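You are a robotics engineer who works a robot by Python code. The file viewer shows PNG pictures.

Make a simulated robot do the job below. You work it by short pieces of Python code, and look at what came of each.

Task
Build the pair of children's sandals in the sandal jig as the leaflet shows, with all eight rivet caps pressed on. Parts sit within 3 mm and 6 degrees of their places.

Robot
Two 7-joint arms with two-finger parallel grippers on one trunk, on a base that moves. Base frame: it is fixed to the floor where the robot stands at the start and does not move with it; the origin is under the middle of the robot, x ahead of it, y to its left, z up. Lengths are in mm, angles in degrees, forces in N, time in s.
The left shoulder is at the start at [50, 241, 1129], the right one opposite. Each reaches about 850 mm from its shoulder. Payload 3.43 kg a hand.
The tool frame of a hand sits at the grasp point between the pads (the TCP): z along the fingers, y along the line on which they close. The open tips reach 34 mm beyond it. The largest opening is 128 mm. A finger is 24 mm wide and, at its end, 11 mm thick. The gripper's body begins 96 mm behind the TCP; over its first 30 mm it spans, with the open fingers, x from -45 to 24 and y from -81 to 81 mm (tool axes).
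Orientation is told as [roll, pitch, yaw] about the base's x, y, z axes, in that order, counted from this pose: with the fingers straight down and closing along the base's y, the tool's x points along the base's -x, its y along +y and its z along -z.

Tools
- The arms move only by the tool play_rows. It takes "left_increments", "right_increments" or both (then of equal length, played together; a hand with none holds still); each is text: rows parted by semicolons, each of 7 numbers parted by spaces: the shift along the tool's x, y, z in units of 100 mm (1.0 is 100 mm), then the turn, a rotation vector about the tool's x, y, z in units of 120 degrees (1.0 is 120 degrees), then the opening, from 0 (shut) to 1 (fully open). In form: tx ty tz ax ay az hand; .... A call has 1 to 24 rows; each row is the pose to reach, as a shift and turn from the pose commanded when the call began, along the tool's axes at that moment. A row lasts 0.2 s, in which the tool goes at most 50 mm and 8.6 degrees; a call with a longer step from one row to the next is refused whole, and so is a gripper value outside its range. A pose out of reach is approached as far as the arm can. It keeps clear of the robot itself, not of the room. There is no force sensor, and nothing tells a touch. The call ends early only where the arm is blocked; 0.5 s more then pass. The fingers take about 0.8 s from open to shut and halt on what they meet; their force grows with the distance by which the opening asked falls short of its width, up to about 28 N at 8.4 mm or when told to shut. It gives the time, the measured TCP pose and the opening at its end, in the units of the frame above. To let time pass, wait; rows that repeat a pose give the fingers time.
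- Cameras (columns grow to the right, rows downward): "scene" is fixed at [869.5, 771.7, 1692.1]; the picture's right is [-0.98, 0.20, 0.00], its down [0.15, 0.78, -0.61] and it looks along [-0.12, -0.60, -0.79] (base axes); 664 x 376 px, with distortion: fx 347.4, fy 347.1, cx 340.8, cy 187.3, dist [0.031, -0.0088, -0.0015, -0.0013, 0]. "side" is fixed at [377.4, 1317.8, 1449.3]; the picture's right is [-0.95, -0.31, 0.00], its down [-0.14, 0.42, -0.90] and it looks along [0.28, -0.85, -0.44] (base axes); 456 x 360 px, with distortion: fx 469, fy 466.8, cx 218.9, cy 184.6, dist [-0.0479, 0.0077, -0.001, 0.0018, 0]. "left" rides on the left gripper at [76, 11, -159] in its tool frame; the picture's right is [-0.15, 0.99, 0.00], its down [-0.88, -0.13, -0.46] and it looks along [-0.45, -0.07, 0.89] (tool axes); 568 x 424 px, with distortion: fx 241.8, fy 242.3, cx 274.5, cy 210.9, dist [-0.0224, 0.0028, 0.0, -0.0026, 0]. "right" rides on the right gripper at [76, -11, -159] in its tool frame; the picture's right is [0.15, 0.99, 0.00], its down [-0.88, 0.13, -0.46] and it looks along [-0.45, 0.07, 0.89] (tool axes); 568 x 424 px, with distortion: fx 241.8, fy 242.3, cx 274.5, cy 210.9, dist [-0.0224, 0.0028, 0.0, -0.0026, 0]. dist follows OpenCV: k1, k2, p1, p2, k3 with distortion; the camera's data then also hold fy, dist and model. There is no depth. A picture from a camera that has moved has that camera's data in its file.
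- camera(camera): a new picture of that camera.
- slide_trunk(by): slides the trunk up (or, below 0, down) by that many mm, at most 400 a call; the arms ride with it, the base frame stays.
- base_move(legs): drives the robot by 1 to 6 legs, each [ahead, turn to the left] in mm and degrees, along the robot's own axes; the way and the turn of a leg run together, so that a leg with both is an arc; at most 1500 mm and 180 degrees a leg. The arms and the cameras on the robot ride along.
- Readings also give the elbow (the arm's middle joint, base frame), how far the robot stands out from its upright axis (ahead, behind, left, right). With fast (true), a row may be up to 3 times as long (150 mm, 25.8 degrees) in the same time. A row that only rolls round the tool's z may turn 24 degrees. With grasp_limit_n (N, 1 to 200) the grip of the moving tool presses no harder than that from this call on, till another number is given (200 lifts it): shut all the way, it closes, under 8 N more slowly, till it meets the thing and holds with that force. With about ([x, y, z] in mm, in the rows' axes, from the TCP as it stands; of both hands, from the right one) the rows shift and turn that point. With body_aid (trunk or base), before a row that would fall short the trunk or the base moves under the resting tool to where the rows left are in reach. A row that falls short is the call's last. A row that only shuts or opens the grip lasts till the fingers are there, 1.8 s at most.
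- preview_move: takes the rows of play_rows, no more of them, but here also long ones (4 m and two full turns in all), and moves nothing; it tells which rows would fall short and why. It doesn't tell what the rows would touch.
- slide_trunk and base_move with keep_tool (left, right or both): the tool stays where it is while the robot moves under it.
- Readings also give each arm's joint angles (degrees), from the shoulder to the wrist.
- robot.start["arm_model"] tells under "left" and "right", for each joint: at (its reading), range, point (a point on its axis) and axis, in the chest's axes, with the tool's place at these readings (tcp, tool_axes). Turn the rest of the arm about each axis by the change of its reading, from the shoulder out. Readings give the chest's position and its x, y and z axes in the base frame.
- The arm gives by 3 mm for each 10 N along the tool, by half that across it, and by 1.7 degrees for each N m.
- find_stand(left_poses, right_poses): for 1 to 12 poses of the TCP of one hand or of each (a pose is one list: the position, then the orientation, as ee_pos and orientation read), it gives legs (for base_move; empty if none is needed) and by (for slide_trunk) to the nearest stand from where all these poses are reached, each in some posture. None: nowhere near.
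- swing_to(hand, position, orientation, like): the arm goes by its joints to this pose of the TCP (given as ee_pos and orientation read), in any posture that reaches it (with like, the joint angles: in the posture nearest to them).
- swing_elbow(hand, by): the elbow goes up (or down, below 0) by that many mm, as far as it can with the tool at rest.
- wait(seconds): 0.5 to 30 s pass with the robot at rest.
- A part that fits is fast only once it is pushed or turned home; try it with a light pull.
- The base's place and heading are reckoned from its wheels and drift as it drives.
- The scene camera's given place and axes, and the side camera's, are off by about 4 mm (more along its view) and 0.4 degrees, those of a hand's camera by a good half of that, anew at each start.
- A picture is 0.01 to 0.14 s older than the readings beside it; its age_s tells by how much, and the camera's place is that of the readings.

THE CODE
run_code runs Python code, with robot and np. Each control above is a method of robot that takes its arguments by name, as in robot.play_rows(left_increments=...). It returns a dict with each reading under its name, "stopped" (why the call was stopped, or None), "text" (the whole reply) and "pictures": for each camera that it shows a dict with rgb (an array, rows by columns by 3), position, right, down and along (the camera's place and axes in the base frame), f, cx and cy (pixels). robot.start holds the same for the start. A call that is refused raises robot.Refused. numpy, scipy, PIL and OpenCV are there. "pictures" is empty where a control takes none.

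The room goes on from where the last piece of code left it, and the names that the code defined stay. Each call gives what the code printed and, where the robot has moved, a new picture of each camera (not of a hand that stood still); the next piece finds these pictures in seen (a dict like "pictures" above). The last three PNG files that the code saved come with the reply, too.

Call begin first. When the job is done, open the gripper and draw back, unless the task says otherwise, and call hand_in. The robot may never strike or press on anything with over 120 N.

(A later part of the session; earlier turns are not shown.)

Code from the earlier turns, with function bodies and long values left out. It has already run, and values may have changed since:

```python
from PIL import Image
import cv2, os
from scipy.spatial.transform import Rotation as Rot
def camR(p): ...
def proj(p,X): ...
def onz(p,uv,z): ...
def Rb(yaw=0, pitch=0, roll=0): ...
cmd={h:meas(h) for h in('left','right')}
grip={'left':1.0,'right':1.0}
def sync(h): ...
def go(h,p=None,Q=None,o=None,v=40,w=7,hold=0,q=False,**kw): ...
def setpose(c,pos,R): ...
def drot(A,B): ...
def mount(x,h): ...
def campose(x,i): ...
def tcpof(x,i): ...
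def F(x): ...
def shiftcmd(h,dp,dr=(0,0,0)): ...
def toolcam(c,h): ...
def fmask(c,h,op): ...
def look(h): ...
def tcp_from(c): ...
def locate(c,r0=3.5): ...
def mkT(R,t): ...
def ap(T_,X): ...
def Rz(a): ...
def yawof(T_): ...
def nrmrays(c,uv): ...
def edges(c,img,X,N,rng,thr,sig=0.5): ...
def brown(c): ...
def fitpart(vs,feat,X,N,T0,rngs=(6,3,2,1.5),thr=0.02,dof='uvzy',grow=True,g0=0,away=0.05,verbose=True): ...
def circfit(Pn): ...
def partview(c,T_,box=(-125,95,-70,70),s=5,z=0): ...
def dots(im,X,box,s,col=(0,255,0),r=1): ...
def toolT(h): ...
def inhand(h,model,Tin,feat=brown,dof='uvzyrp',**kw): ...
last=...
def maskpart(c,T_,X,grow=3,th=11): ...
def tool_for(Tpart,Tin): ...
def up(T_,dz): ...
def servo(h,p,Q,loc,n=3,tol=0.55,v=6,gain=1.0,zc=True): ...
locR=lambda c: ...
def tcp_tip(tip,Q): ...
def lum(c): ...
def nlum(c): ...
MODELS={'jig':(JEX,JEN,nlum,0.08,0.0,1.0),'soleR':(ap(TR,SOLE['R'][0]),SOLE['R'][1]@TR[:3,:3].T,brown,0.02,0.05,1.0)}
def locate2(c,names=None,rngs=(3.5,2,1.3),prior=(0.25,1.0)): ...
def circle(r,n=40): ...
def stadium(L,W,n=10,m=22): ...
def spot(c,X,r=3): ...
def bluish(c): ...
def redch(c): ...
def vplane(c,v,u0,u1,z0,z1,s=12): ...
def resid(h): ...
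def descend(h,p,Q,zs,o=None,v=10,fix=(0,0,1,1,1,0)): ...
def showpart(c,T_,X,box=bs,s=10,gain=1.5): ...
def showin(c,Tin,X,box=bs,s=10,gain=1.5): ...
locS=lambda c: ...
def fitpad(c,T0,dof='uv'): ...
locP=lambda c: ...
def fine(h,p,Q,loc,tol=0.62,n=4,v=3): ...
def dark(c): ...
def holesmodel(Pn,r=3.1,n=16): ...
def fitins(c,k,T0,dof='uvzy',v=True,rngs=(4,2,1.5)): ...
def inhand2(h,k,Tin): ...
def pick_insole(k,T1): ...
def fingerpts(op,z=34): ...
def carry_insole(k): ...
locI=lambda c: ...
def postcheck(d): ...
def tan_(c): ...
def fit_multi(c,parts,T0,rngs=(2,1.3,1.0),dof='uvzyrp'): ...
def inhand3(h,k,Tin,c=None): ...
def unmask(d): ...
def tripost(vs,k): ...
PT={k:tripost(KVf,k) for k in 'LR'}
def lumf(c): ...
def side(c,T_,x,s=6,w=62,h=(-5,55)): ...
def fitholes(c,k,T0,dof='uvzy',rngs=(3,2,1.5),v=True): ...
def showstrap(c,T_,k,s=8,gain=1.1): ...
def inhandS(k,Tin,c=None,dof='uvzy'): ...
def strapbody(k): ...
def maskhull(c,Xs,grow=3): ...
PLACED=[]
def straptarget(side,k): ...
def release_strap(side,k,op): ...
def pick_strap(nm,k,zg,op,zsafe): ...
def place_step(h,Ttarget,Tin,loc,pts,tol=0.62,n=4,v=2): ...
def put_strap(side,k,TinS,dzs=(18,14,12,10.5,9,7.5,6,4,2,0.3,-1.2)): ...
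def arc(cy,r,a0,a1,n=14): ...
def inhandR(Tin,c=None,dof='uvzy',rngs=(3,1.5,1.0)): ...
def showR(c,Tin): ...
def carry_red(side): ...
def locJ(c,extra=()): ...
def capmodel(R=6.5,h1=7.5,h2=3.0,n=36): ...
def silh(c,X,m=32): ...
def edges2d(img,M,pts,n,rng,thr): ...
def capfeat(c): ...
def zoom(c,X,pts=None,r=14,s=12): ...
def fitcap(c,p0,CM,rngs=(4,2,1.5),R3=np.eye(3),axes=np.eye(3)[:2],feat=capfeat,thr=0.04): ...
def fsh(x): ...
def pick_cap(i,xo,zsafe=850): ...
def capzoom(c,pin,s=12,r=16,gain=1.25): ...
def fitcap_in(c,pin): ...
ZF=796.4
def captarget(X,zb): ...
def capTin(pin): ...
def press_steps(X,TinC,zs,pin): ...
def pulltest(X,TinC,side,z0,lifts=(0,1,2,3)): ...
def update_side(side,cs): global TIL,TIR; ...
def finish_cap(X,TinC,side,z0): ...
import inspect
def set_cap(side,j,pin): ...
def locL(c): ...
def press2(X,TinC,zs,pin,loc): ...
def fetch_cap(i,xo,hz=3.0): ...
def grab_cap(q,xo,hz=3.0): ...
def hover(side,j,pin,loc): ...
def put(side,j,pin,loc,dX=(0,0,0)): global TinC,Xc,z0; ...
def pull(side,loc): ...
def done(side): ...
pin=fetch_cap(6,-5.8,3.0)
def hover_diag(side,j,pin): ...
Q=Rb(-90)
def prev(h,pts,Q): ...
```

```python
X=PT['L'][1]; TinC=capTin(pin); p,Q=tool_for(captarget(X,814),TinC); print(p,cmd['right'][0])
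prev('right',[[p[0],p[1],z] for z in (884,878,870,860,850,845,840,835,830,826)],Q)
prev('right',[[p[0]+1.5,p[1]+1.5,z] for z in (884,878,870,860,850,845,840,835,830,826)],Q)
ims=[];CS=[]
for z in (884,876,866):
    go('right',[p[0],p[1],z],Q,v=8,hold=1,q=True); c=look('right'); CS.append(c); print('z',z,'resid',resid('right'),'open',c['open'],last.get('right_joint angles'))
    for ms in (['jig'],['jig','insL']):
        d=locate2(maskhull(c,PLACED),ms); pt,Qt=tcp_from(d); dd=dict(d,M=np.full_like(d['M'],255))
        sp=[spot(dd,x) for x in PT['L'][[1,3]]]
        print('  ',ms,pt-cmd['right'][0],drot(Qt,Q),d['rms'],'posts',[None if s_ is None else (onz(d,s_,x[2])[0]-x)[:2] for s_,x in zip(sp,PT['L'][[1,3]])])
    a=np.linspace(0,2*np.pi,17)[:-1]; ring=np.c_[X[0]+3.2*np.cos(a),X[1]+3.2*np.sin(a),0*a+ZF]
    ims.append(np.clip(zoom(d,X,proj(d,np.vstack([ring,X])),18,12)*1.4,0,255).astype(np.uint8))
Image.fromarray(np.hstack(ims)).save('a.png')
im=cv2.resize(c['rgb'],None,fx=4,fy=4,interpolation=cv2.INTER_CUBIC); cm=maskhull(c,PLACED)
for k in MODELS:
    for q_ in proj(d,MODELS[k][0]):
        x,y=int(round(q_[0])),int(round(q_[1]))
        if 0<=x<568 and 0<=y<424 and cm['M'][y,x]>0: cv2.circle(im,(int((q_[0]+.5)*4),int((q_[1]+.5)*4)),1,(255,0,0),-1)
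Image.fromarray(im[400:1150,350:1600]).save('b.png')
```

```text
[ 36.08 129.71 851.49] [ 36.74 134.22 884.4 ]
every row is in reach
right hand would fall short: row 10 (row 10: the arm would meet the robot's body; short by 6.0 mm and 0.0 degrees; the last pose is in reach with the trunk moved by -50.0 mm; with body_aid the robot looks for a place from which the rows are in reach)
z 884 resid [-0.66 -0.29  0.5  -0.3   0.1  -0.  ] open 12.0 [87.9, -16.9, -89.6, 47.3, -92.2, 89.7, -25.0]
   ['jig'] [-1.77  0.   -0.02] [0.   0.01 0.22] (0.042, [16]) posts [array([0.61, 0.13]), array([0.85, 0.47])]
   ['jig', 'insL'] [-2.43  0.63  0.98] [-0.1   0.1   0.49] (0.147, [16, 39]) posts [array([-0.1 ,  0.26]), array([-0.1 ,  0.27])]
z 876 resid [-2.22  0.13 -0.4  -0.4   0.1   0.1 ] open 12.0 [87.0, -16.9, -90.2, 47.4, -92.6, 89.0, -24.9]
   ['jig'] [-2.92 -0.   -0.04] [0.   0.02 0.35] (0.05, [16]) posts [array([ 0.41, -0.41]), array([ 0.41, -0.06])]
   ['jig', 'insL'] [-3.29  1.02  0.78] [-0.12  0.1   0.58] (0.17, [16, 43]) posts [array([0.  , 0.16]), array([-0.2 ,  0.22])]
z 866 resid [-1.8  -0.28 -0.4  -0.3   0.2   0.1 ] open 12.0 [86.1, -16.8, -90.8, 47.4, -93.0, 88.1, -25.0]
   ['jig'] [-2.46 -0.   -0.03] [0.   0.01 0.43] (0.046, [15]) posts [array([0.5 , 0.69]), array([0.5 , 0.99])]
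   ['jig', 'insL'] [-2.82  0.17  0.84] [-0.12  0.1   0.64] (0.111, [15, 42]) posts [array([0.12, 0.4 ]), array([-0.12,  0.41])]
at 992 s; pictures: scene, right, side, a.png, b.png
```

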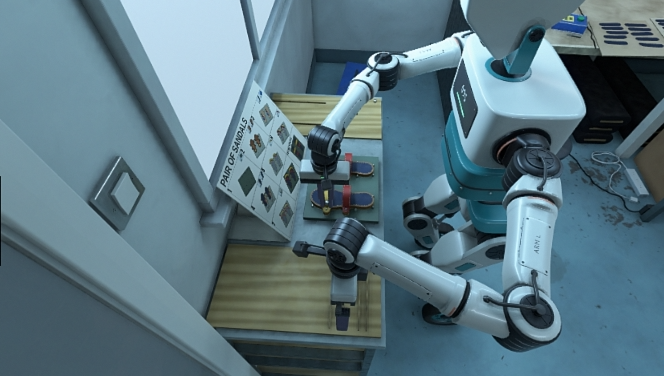

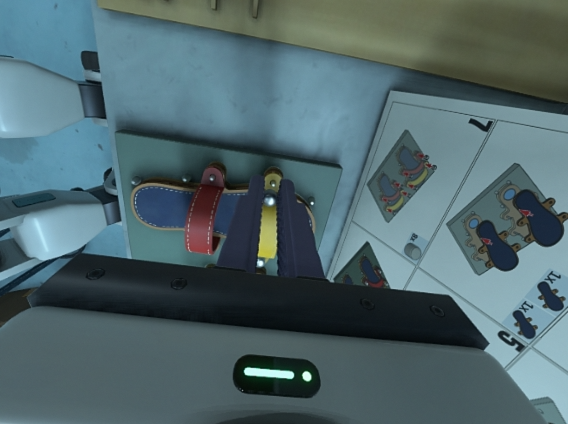

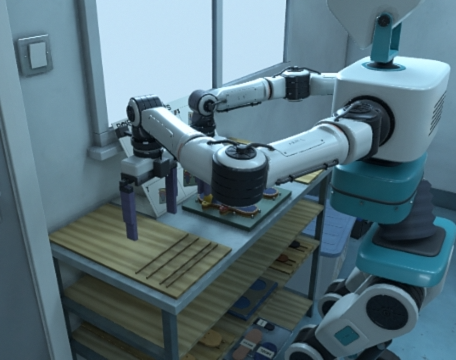

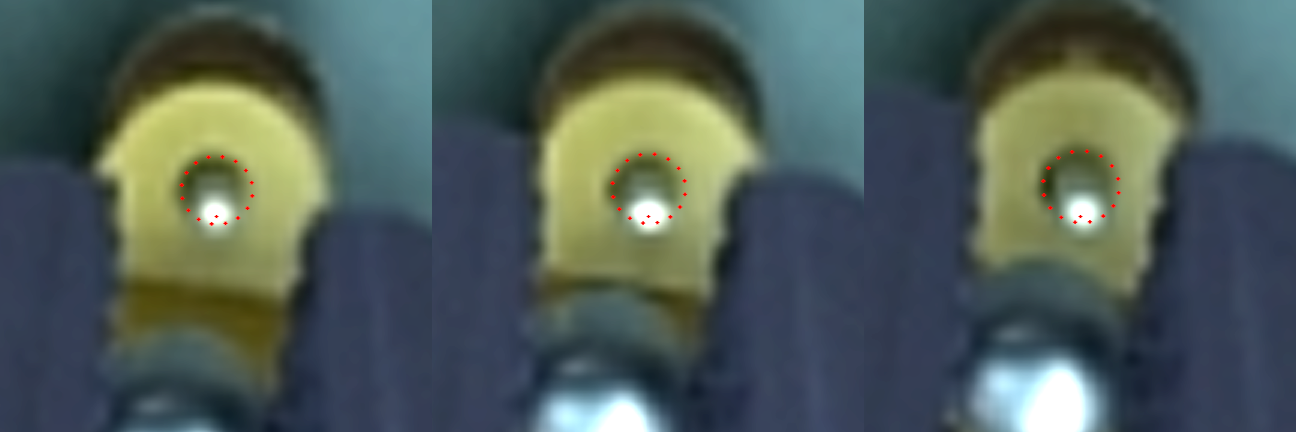

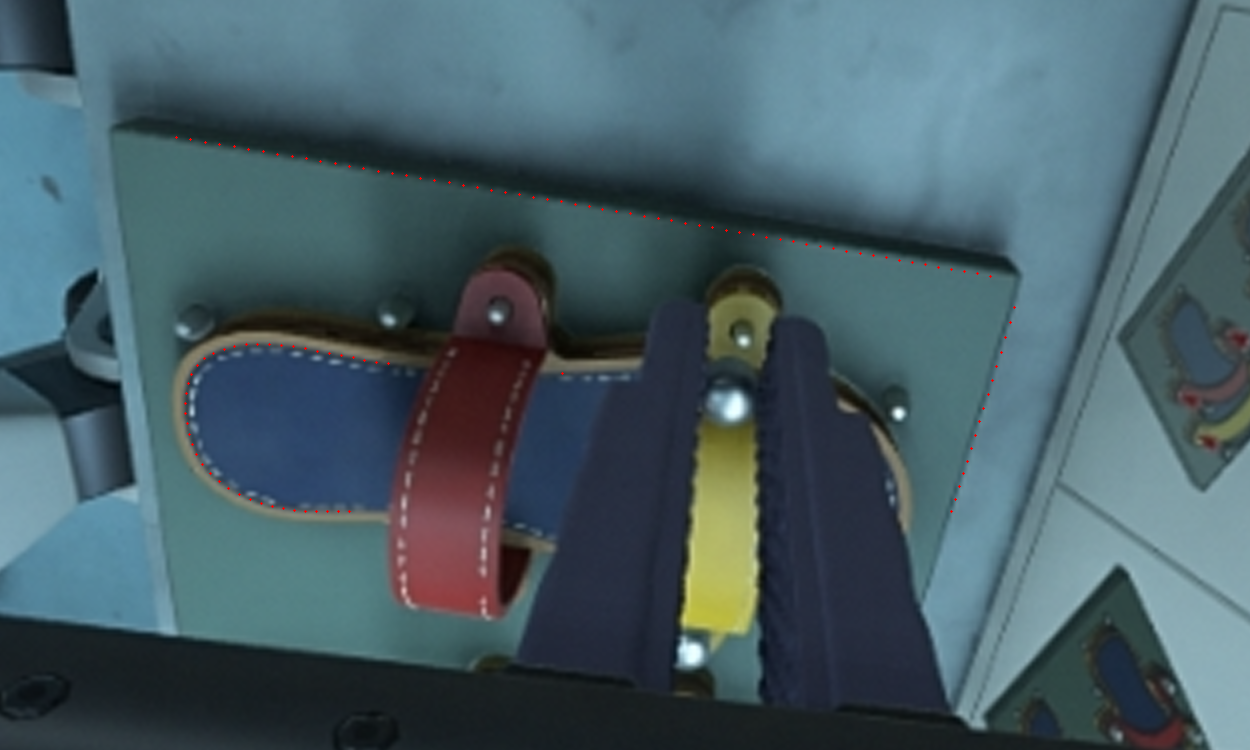

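```python
print('wheel',onz(d,np.array([120.,183.]),70),'bench edge',onz(d,np.array([113.,130.]),765))
go('right',[p[0],p[1]-5,902],v=10,hold=1)
last=robot.base_move(legs=[[-15,4]]); print(last['text'])
sync('right'); sync('left'); print(cmd)
go('right',[36,120,902],Rb(-90),v=10,hold=1)
c=look('right'); d=locate2(maskhull(c,PLACED),['jig','insL'],rngs=(5,3.5,2,1.3)); pt,Qt=tcp_from(d); print(pt-cmd['right'][0],drot(Qt,Q),d['rms'],resid('right'))
def overlay(d,c,name='b.png'):
    im=cv2.resize(c['rgb'],None,fx=4,fy=4,interpolation=cv2.INTER_CUBIC); cm=maskhull(c,PLACED)
    for k in MODELS:
        for q_ in proj(d,MODELS[k][0]):
            x,y=int(round(q_[0])),int(round(q_[1]))
            if 0<=x<568 and 0<=y<424 and cm['M'][y,x]>0: cv2.circle(im,(int((q_[0]+.5)*4),int((q_[1]+.5)*4)),1,(255,0,0),-1)
    Image.fromarray(im[400:1150,350:1600]).save(name)
overlay(d,c); postcheck(dict(d,M=np.full_like(d['M'],255)))
```

```text
wheel [[-561.66 -252.09   70.  ]] bench edge [[-135.4   142.38  765.  ]]
right pos [ 32.84 125.44 902.  ] err [-3.23  0.73 -0.  ] rpy [ -0.2  -0.3 -89.9] angerr [-0.3  0.2  0.1] open 12.0 t 993.1
t: 994.2
left_ee_pos: [764.2, 529.3, 932.4]
left_orientation: [0.0, 0.3, 169.7]
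left_opening: 128.0
left_joint angles: [87.0, 75.1, -80.5, 100.3, -89.8, 96.4, 24.6]
left_elbow: [504.9, 681.7, 1132.5]
right_ee_pos: [768.1, 218.2, 902.0]
right_orientation: [-0.1, -0.3, -100.6]
right_opening: 12.0
right_joint angles: [89.7, -15.4, -88.6, 49.8, -91.2, 91.3, -24.1]
right_elbow: [582.0, -18.2, 1134.7]
trunk travel left (down, up): [-307.0, 95.0]
robot x, y, heading: [271.9, 177.0, -9.9]
stands out: [553.0, 280.0, 596.0, 303.0]
chest position: [267.9, 180.7, 1135.0]
chest axes: [[0.9851, -0.1718, 0.0004], [0.1718, 0.9851, -0.0002], [-0.0003, 0.0002, 1.0]]
{'left': (array([-74.88, 456.85, 932.4 ]), array([[ 1.  ,  0.08,  0.01],
       [ 0.08, -1.  ,  0.  ],
       [ 0.01,  0.  , -1.  ]])), 'right': (array([  7.84, 156.92, 902.  ]), array([[-0.07,  1.  , -0.  ],
       [ 1.  ,  0.07, -0.01],
       [-0.01, -0.  , -1.  ]]))}
right pos [ 38.11 120.72 902.3 ] err [2.11 0.72 0.3 ] rpy [ -0.1   0.  -90. ] angerr [ 0.   0.1 -0. ] open 12.0 t 995.5
[0.47 1.63 1.01] [-0.1   0.09  0.64] (0.167, [17, 44]) [ 2.11  0.72  0.3   0.    0.1  -0.  ]
L [ 35.55  27.28 803.2 ] [ 2.31 -1.67  0.  ]
L [ 36.58 122.99 803.2 ] [0.1  0.28 0.  ]
L [-24.14  35.77 803.2 ] [ 1.25 -3.73  0.  ]
L [-23.42 119.57 803.2 ] [-0.32  0.38  0.  ]
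R [ 36.87 -10.07 803.2 ] [ 2.61 -1.88  0.  ]
R [-23.02 -17.2  803.2 ] [ 0.78 -1.15  0.  ]
at 996 s; pictures: scene, right, left, side, b.png
```

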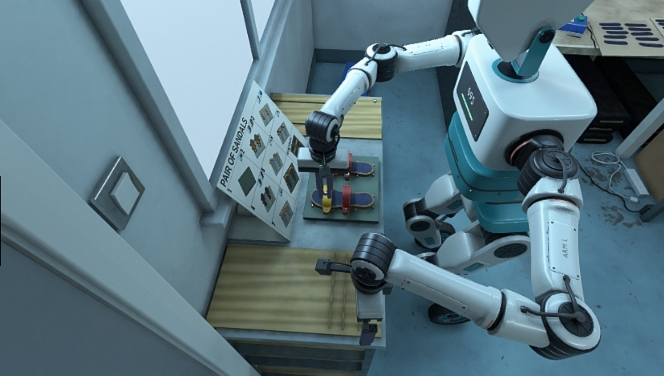

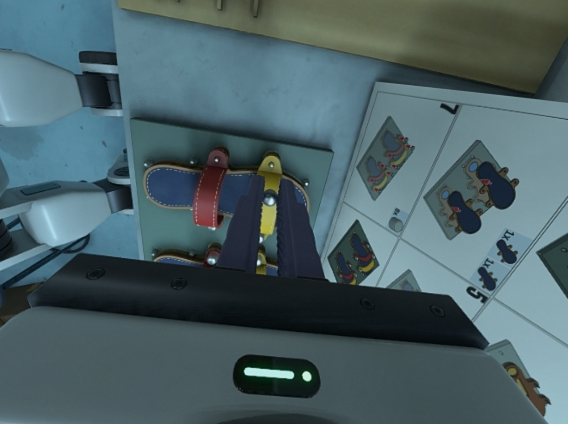

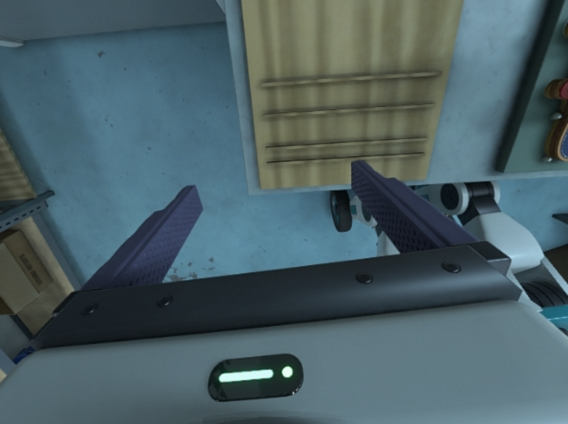

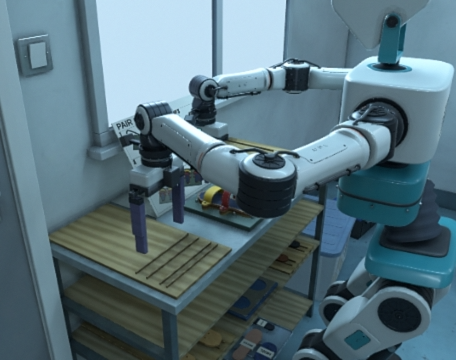

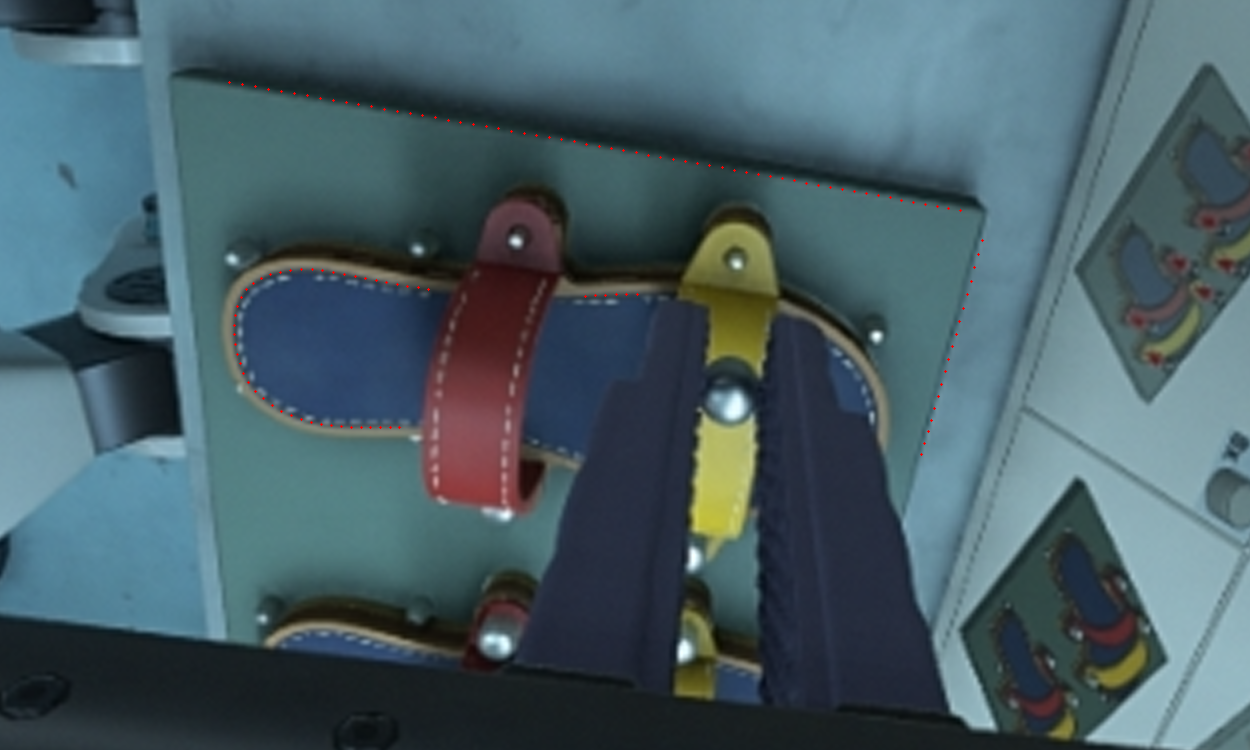

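```python
def mkloc(other,bias):
    def loc(c):
        d=locL(c); s_=spot(dict(d,M=np.full_like(d['M'],255)),other); assert s_ is not None
        e=onz(d,s_,other[2])[0]-other-bias; print('     ref post',e[:2],end=''); assert np.abs(e).max()<3
        d=setpose(d,d['position']-e,camR(d)); return d
    return loc
X=PT['L'][1]; TinC=capTin(pin); p,Q=tool_for(captarget(X,814),TinC)
locO=mkloc(PT['L'][3],np.array([-0.25,0.05,0]))
for z in (890,876,864):
    d=servo('right',np.array([p[0],p[1]+0.5,z]),Q,locO,n=2,v=8,gain=0.9); s_=spot(dict(d,M=np.full_like(d['M'],255)),X)
    print('resid',resid('right'),'post',None if s_ is None else onz(d,s_,X[2])[0]-X,last.get('right_joint angles'))
prev('right',[[p[0]+2,p[1]+2,z] for z in (860,850,845,840,835,830,826)],Q)
put('L',1,pin,locO)
```

```text
ref post [-0.11  0.72]  z 890.0 err [-0.05  1.93  0.81] [-0.11  0.09  0.84] (0.158, [15, 44])
     ref post [-0.01  0.52]  z 890.0 err [ 0.14 -0.76  0.8 ] [-0.09  0.07 -0.14] (0.127, [16, 41])
resid [ 0.61 -1.69 -0.6   0.    0.1  -0.9 ] post [-0.13  0.32  0.  ] [88.5, -11.4, -89.3, 49.4, -91.7, 89.9, -23.5]
     ref post [-0.32  0.4 ]  z 876.0 err [-0.88 -0.77  1.08] [-0.14  0.11 -0.15] (0.177, [16, 42])
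     ref post [-0.11  0.57]  z 876.0 err [ 0.14  0.88 -0.04] [-0.06  0.03 -0.01] (0.138, [15, 43])
resid [ 1.76 -0.15 -1.6  -0.1   0.1  -0.9 ] post [0.25 0.37 0.  ] [87.0, -11.8, -90.2, 48.8, -92.4, 88.5, -23.7]
     ref post [0.   0.75]  z 864.0 err [-0.01  1.2   0.21] [-0.09  0.05  0.27] (0.159, [14, 42])
     ref post [0.05 0.59]  z 864.0 err [0.2  0.02 0.17] [-0.08  0.05  0.05] (0.143, [14, 45])
resid [ 2.11 -1.51 -1.4  -0.1   0.1  -0.9 ] post [-0.09  0.52  0.  ] [85.9, -11.7, -90.9, 48.8, -93.0, 87.5, -23.7]
every row is in reach
     ref post [-0.2   0.91]  z 811.0 err [0.67 0.87 0.22] worst 1.10 [-0.09  0.04  0.39] (0.14, [14, 42])
     ref post [-0.19  1.01]  z 811.0 err [-0.2  -0.1   0.21] worst 0.23 [-0.08  0.04  0.45] (0.153, [14, 42])
     ref post [-0.19  1.07]  z 811.0 err [-0.27 -0.44  0.13] worst 0.52 [-0.08  0.04 -0.16] (0.135, [15, 42])
   resid [ 0.79 -1.87 -1.79]
     ref post [-0.02  0.63]  z 806.5 err [-0.67 -0.06 -0.  ] worst 0.67 [-0.07  0.03 -0.5 ] (0.173, [15, 41])
     ref post [-0.08  0.81]  z 806.5 err [0.05 0.31 0.05] worst 0.31 [-0.08  0.03 -0.22] (0.168, [14, 42])
   resid [ 2.09 -0.91 -1.39]
     ref post [0.06 0.58]  z 804.5 err [ 0.1  -0.34  0.16] worst 0.35 [-0.09  0.04 -0.49] (0.12, [14, 42])
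     ref post [0.21 0.52]  z 804.5 err [ 0.19 -0.36  0.16] worst 0.41 [-0.08  0.04  0.04] (0.142, [14, 41])
     ref post [0.04 0.71]  z 803.0 err [ 0.98 -0.32  0.19] worst 1.03 [-0.09  0.04  0.11] (0.129, [14, 43])
     ref post [0.17 0.48]  z 803.0 err [-0.21 -0.34  0.07] worst 0.40 [-0.08  0.03  0.02] (0.129, [14, 42])
     ref post [0.2  1.03]  z 801.0 err [-0.02  0.32 -0.14] worst 0.32 [-0.05  0.01  0.4 ] (0.137, [13, 43])
     ref post [0.16 0.93]  z 801.0 err [ 0.17  0.54 -0.16] worst 0.57 [-0.05 -0.    0.47] (0.15, [11, 43])
     ref post [0.42 0.78]  z 799.0 err [-0.4  -0.19 -0.28] worst 0.44 [-0.03 -0.01  0.17] (0.134, [14, 42])
     ref post [-0.41  0.77]aim 797.0  cap bottom 796.84  ~-1 N side [0.37 0.45] read [ 2.13 -2.66] z 794.0 open 12.0 (0.1, [13, 42])
     ref post [-0.44  0.77]aim 795.0  cap bottom 796.73  ~6 N side [0.41 0.28] read [ 2.23 -2.63] z 794.0 open 12.0 (0.109, [13, 42])
     ref post [-0.3   0.71]aim 792.5  cap bottom 796.65  ~14 N side [0.31 0.32] read [ 2.23 -2.63] z 794.0 open 12.0 (0.116, [13, 42])
     ref post [-0.07  0.93]aim 790.5  cap bottom 796.49  ~20 N side [0.33 0.31] read [ 2.04 -2.68] z 794.0 open 12.0 (0.103, [13, 42])
lift 0 foot in tool frame [-5.05  3.83 33.84] sandal rpy [ 1.99  1.07 -1.09] read z 795.5 open 12.0
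lift 2.5 foot in tool frame [-5.97  0.94 36.87] sandal rpy [ 1.85  0.58 -0.42] read z 795.8 open 12.0
lift 4.5 foot in tool frame [-5.13  2.46 35.54] sandal rpy [ 3.76  0.85 -0.74] read z 798.9 open 12.0
at 1019 s; pictures: scene, right, side, a.png, b.png
```

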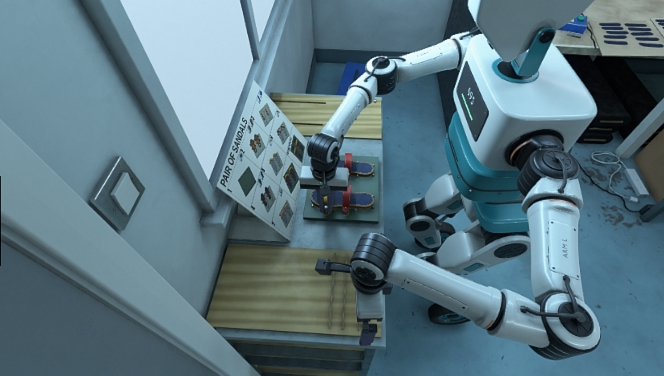

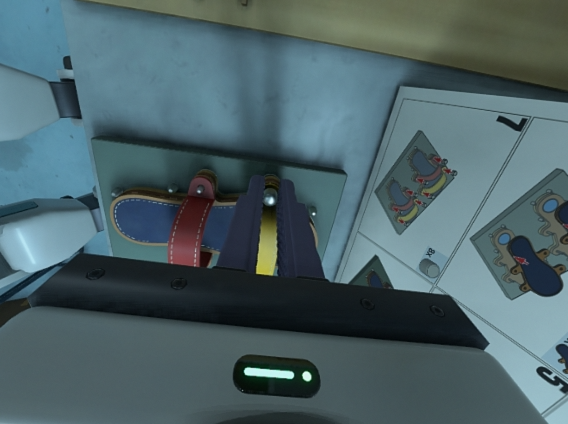

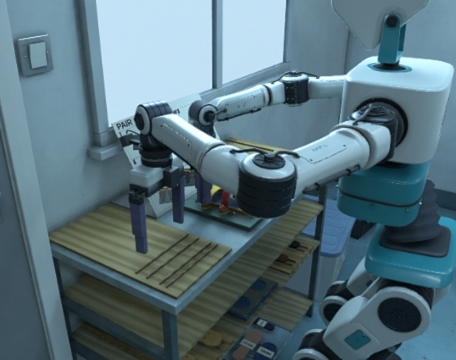

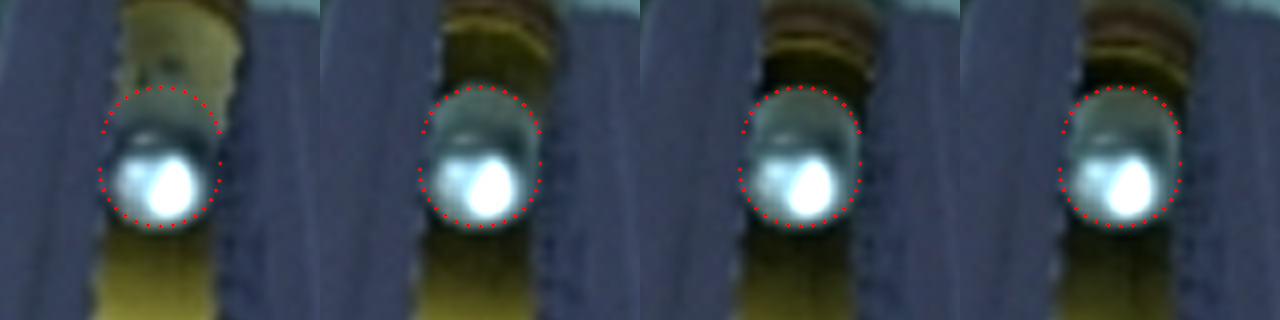

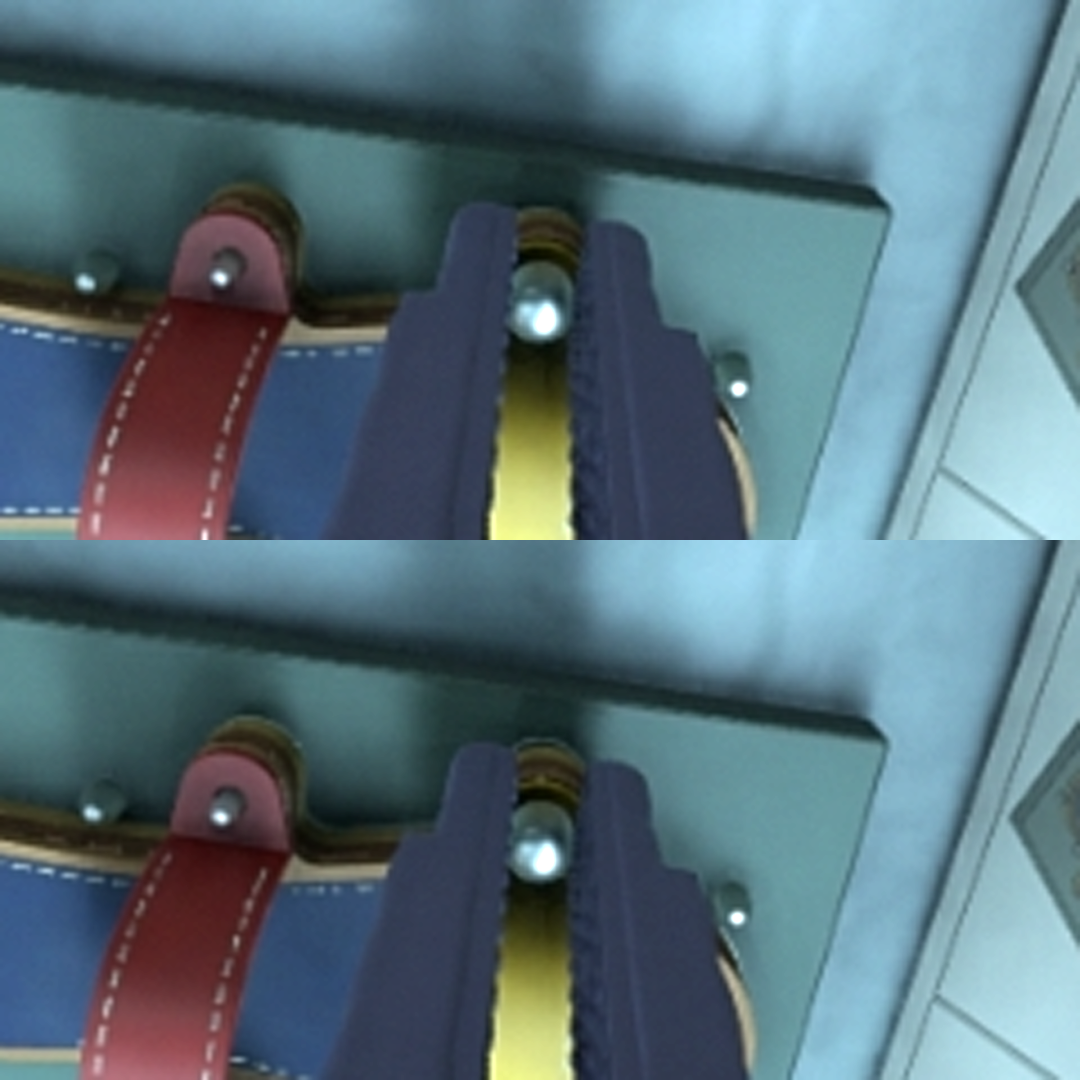

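```python
done('L')
c=look('right'); d=locJ(c); pt,Qt=tcp_from(d); print('vision',pt-cmd['right'][0],drot(Qt,Rb(-90)),'resid',resid('right'))
shiftcmd('right',pt-cmd['right'][0],drot(Qt,Rb(-90)))
pin=fetch_cap(7,-5.8,3.0)
```

```text
fit t [  6.27  76.19 793.61] rpy [ 0.    0.   -0.05] grow 0.00 med 0.08 p90 0.21 n [93]
L moved [-0.01 -0.03  0.  ] -0.04 from jig place [-0.35 -1.  ] 0.56
L [ 35.51  27.23 803.2 ] [ 1.63 -1.06  0.  ]
L [-23.39 119.56 803.2 ] [-0.28 -0.22  0.  ]
R [ 36.87 -10.07 803.2 ] [ 1.75 -0.57  0.  ]
R [  35.6  -105.71  803.2 ] [ 2.78 -1.76  0.  ]
R [-23.02 -17.2  803.2 ] [ 1.14 -0.86  0.  ]
R [ -24.11 -101.13  803.2 ] [-2.81 -5.22  0.  ]
vision [-0.9  -1.75 -0.64] [-0.12 -0.03 -0.27] resid [-1.55 -2.83 -1.6   0.2  -0.   -1.2 ]
reading offset [-6.92  0.76 -1.52 -0.   -0.08 -0.66]
cap [-116.8  -436.58  768.3 ] (0.07, 22, 0.12)
cap [-116.14 -435.78  768.3 ] (0.24, 21, 0.38)
open 12.0 12.0 z read 0.1
right pos [ -84.74 -182.58  823.6 ] err [0.26 2.42 0.6 ] rpy [ -0.1  -0.1 -90.7] angerr [-0.1  0.1 -0.7] open 12.0 t 1044.0
cap in hand [-7.16  0.5  37.04] grow px -0.18 n 22 open 12.0
at 1044 s; pictures: scene, right, side, c.png, a.png, b.png
```

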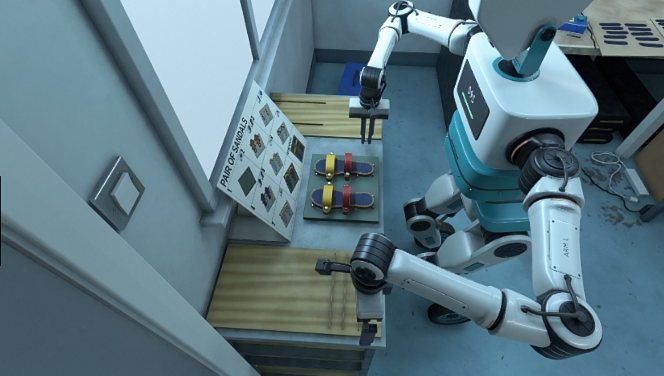

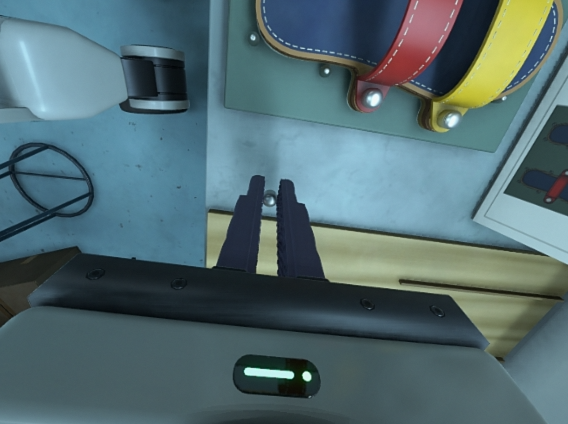

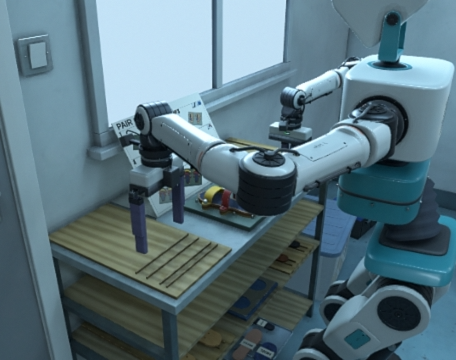

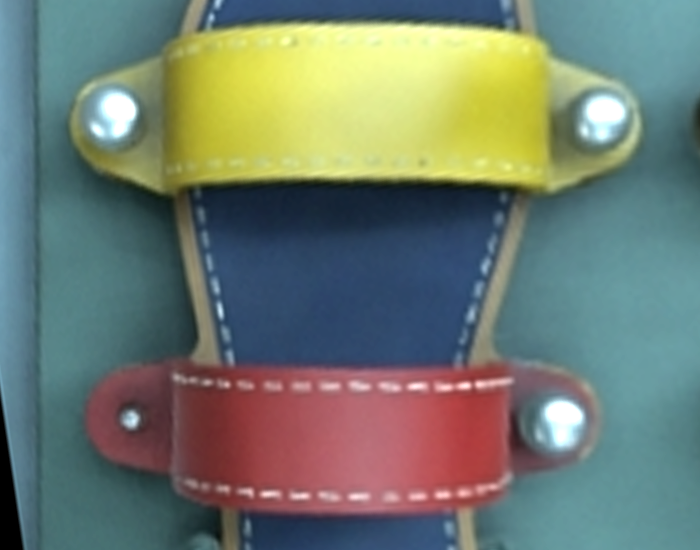

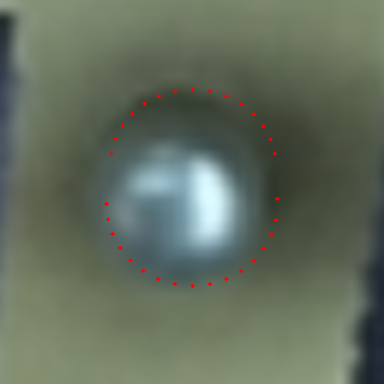

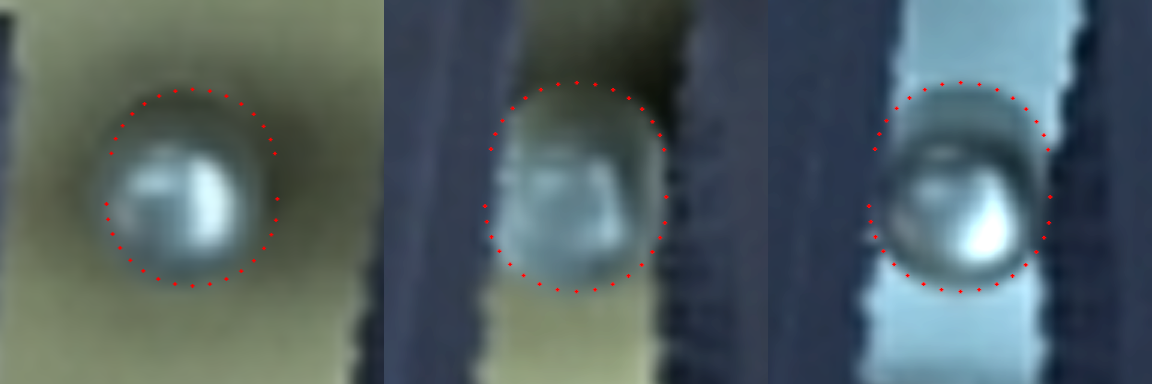

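```python
r=resid('right'); shiftcmd('right',[0,0,0],[0,0,r[5]*0.7])
X=PT['L'][3]; TinC=capTin(pin); p,Q=tool_for(captarget(X,814),TinC); p0=cmd['right'][0]
go('right',[p0[0],p0[1],900],Q,v=12,q=True); go('right',[p[0],p[1],900],v=15,hold=1,q=True); r=resid('right'); print('r',r); shiftcmd('right',r[:3]*0.8,r[3:]*[1,1,0])
ims=[]
for z in (892,880,868):
    d=servo('right',np.array([p[0],p[1]+0.5,z]),Q,locL,n=2,v=8,gain=0.9); s_=spot(dict(d,M=np.full_like(d['M'],255)),X)
    print('resid',resid('right'),'post',None if s_ is None else onz(d,s_,X[2])[0]-X,last.get('right_joint angles'),d['open'])
    a=np.linspace(0,2*np.pi,17)[:-1]; ring=np.c_[X[0]+3.2*np.cos(a),X[1]+3.2*np.sin(a),0*a+ZF]
    ims.append(np.clip(zoom(d,X,proj(d,np.vstack([ring,X])),18,12)*1.4,0,255).astype(np.uint8))
Image.fromarray(np.hstack(ims)).save('a.png'); overlay(d,unmask(d))
prev('right',[[p[0]+2,p[1]+2,z] for z in (860,850,845,840,835,830,826)],Q);
```

```text
r [ 2.73  0.06  0.3   0.3  -0.   -0.2 ]
  z 892.0 err [-0.    0.94  0.16] [-0.04  0.08  0.43] (0.153, [34, 55])
  z 892.0 err [ 0.46 -0.04  0.77] [-0.07  0.05 -0.  ] (0.145, [34, 55])
resid [ 0.42  0.09  0.4  -0.1   0.   -0.6 ] post [-0.16  0.15  0.  ] [88.1, -6.0, -89.3, 69.0, -92.1, 90.3, -9.6] 12.0
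  z 880.0 err [1.19 0.16 0.71] [-0.07  0.04  0.08] (0.125, [34, 56])
  z 880.0 err [0.19 0.04 0.61] [-0.05  0.04  0.07] (0.146, [34, 55])
resid [ 0.96 -0.8  -0.9  -0.1   0.   -0.6 ] post [ 0.08 -0.05  0.  ] [87.0, -6.0, -90.2, 68.9, -92.9, 89.2, -9.6] 12.0
  z 868.0 err [-0.08 -0.14  0.17] [-0.03  0.07 -0.  ] (0.111, [32, 54])
resid [ 1.4  -0.89  0.2  -0.2   0.   -0.7 ] post [0.19 0.07 0.  ] [85.9, -6.0, -91.1, 68.8, -93.6, 88.1, -9.6] 12.0
every row is in reach
at 1055 s; pictures: scene, right, side, a.png, b.png
```

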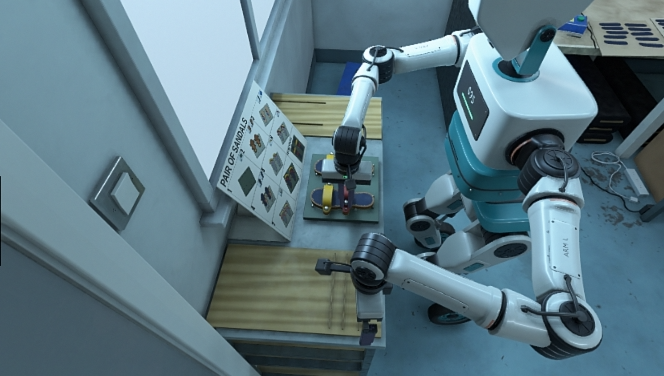

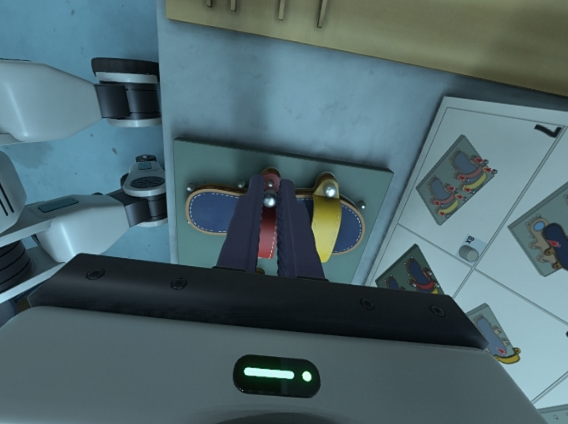

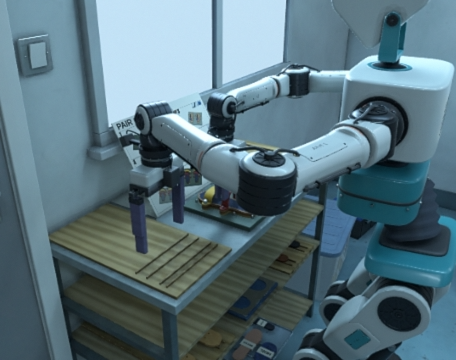

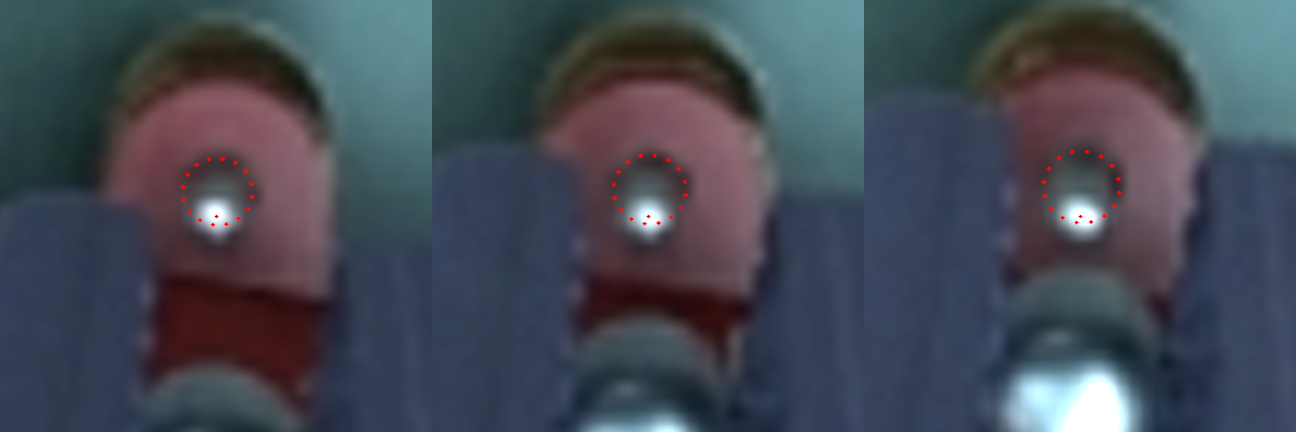

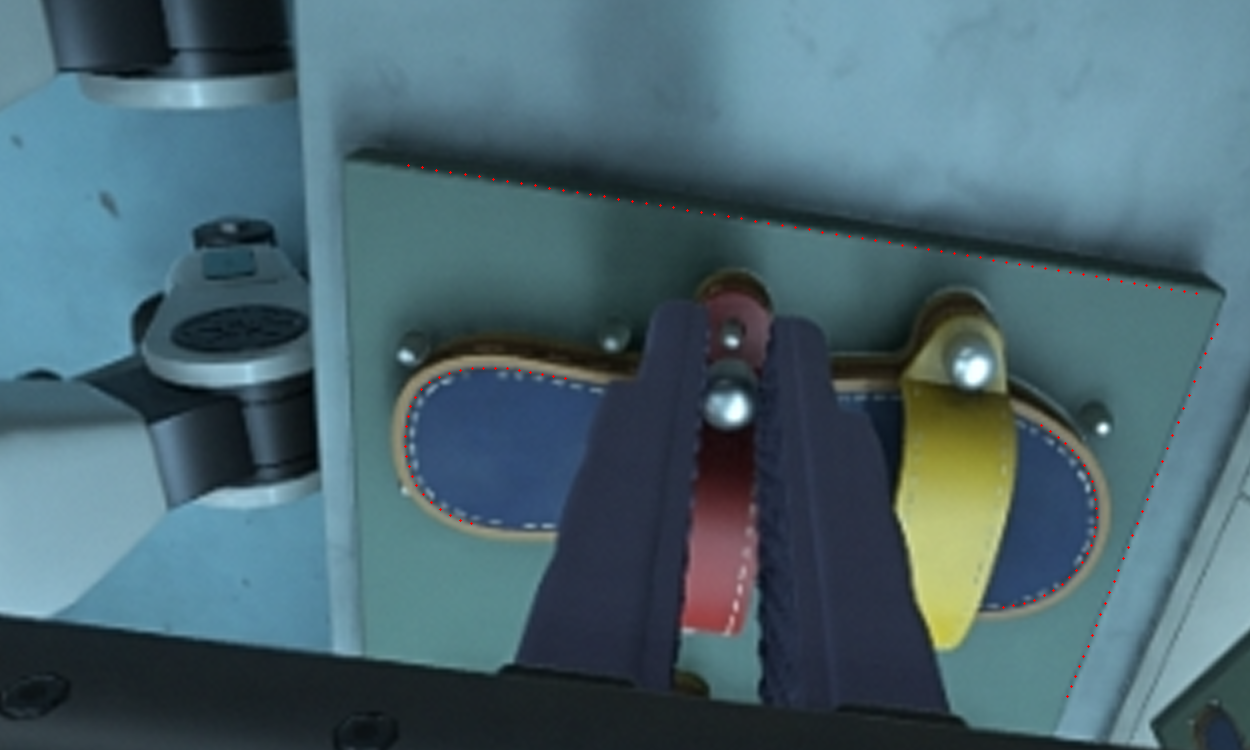

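```python
go('right',[p[0],p[1],856],v=6,hold=1,q=True)
put('L',3,pin,locL,(0.1,0.1,0))
```

```text
z 811.0 err [-0.6  -0.62 -0.02] worst 0.87 [-0.02  0.07  0.06] (0.125, [29, 53])
  z 811.0 err [ 0.24 -0.59  0.56] worst 0.64 [-0.06  0.04  0.08] (0.117, [29, 52])
   resid [ 2.33 -1.26  0.16]
  z 806.5 err [ 0.38 -0.53  0.24] worst 0.65 [-0.03  0.04  0.1 ] (0.111, [28, 53])
   resid [ 2.32 -0.43 -1.24]
  z 804.5 err [ 0.3  -0.53  0.7 ] worst 0.61 [-0.06  0.02  0.14] (0.119, [28, 52])
  z 803.0 err [-0.73 -0.41  0.17] worst 0.83 [-0.02  0.05  0.16] (0.126, [27, 53])
  z 801.0 err [-0.44 -0.66  0.03] worst 0.80 [-0.01  0.06  0.05] (0.098, [27, 52])
  z 799.0 err [-0.49 -0.63 -0.14] worst 0.80 [-0.    0.05  0.06] (0.115, [26, 50])
aim 797.0  cap bottom 796.79  ~-1 N side [-0.65 -0.46] read [ 0.73 -1.47] z 796.8 open 12.0 (0.117, [26, 53])
aim 795.0  cap bottom 796.28  ~4 N side [-0.15 -0.32] read [ 2.21 -1.19] z 795.6 open 12.0 (0.115, [26, 51])
aim 792.5  cap bottom 796.12  ~12 N side [-0.07 -0.35] read [ 2.11 -1.21] z 795.6 open 12.0 (0.115, [26, 52])
aim 790.5  cap bottom 796.30  ~19 N side [ 0.13 -0.3 ] read [ 2.06 -1.02] z 795.6 open 12.0 (0.107, [26, 52])
lift 0 foot in tool frame [-6.49  2.07 35.42] sandal rpy [ 1.65  0.71 -0.87] read z 796.4 open 11.9
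lift 2.5 foot in tool frame [-6.59  1.61 35.86] sandal rpy [ 2.06  0.65 -0.59] read z 797.3 open 11.9
lift 4.5 foot in tool frame [-6.39  1.65 35.36] sandal rpy [ 4.05  0.79 -0.29] read z 801.4 open 11.9
at 1069 s; pictures: scene, right, side, a.png, b.png
```

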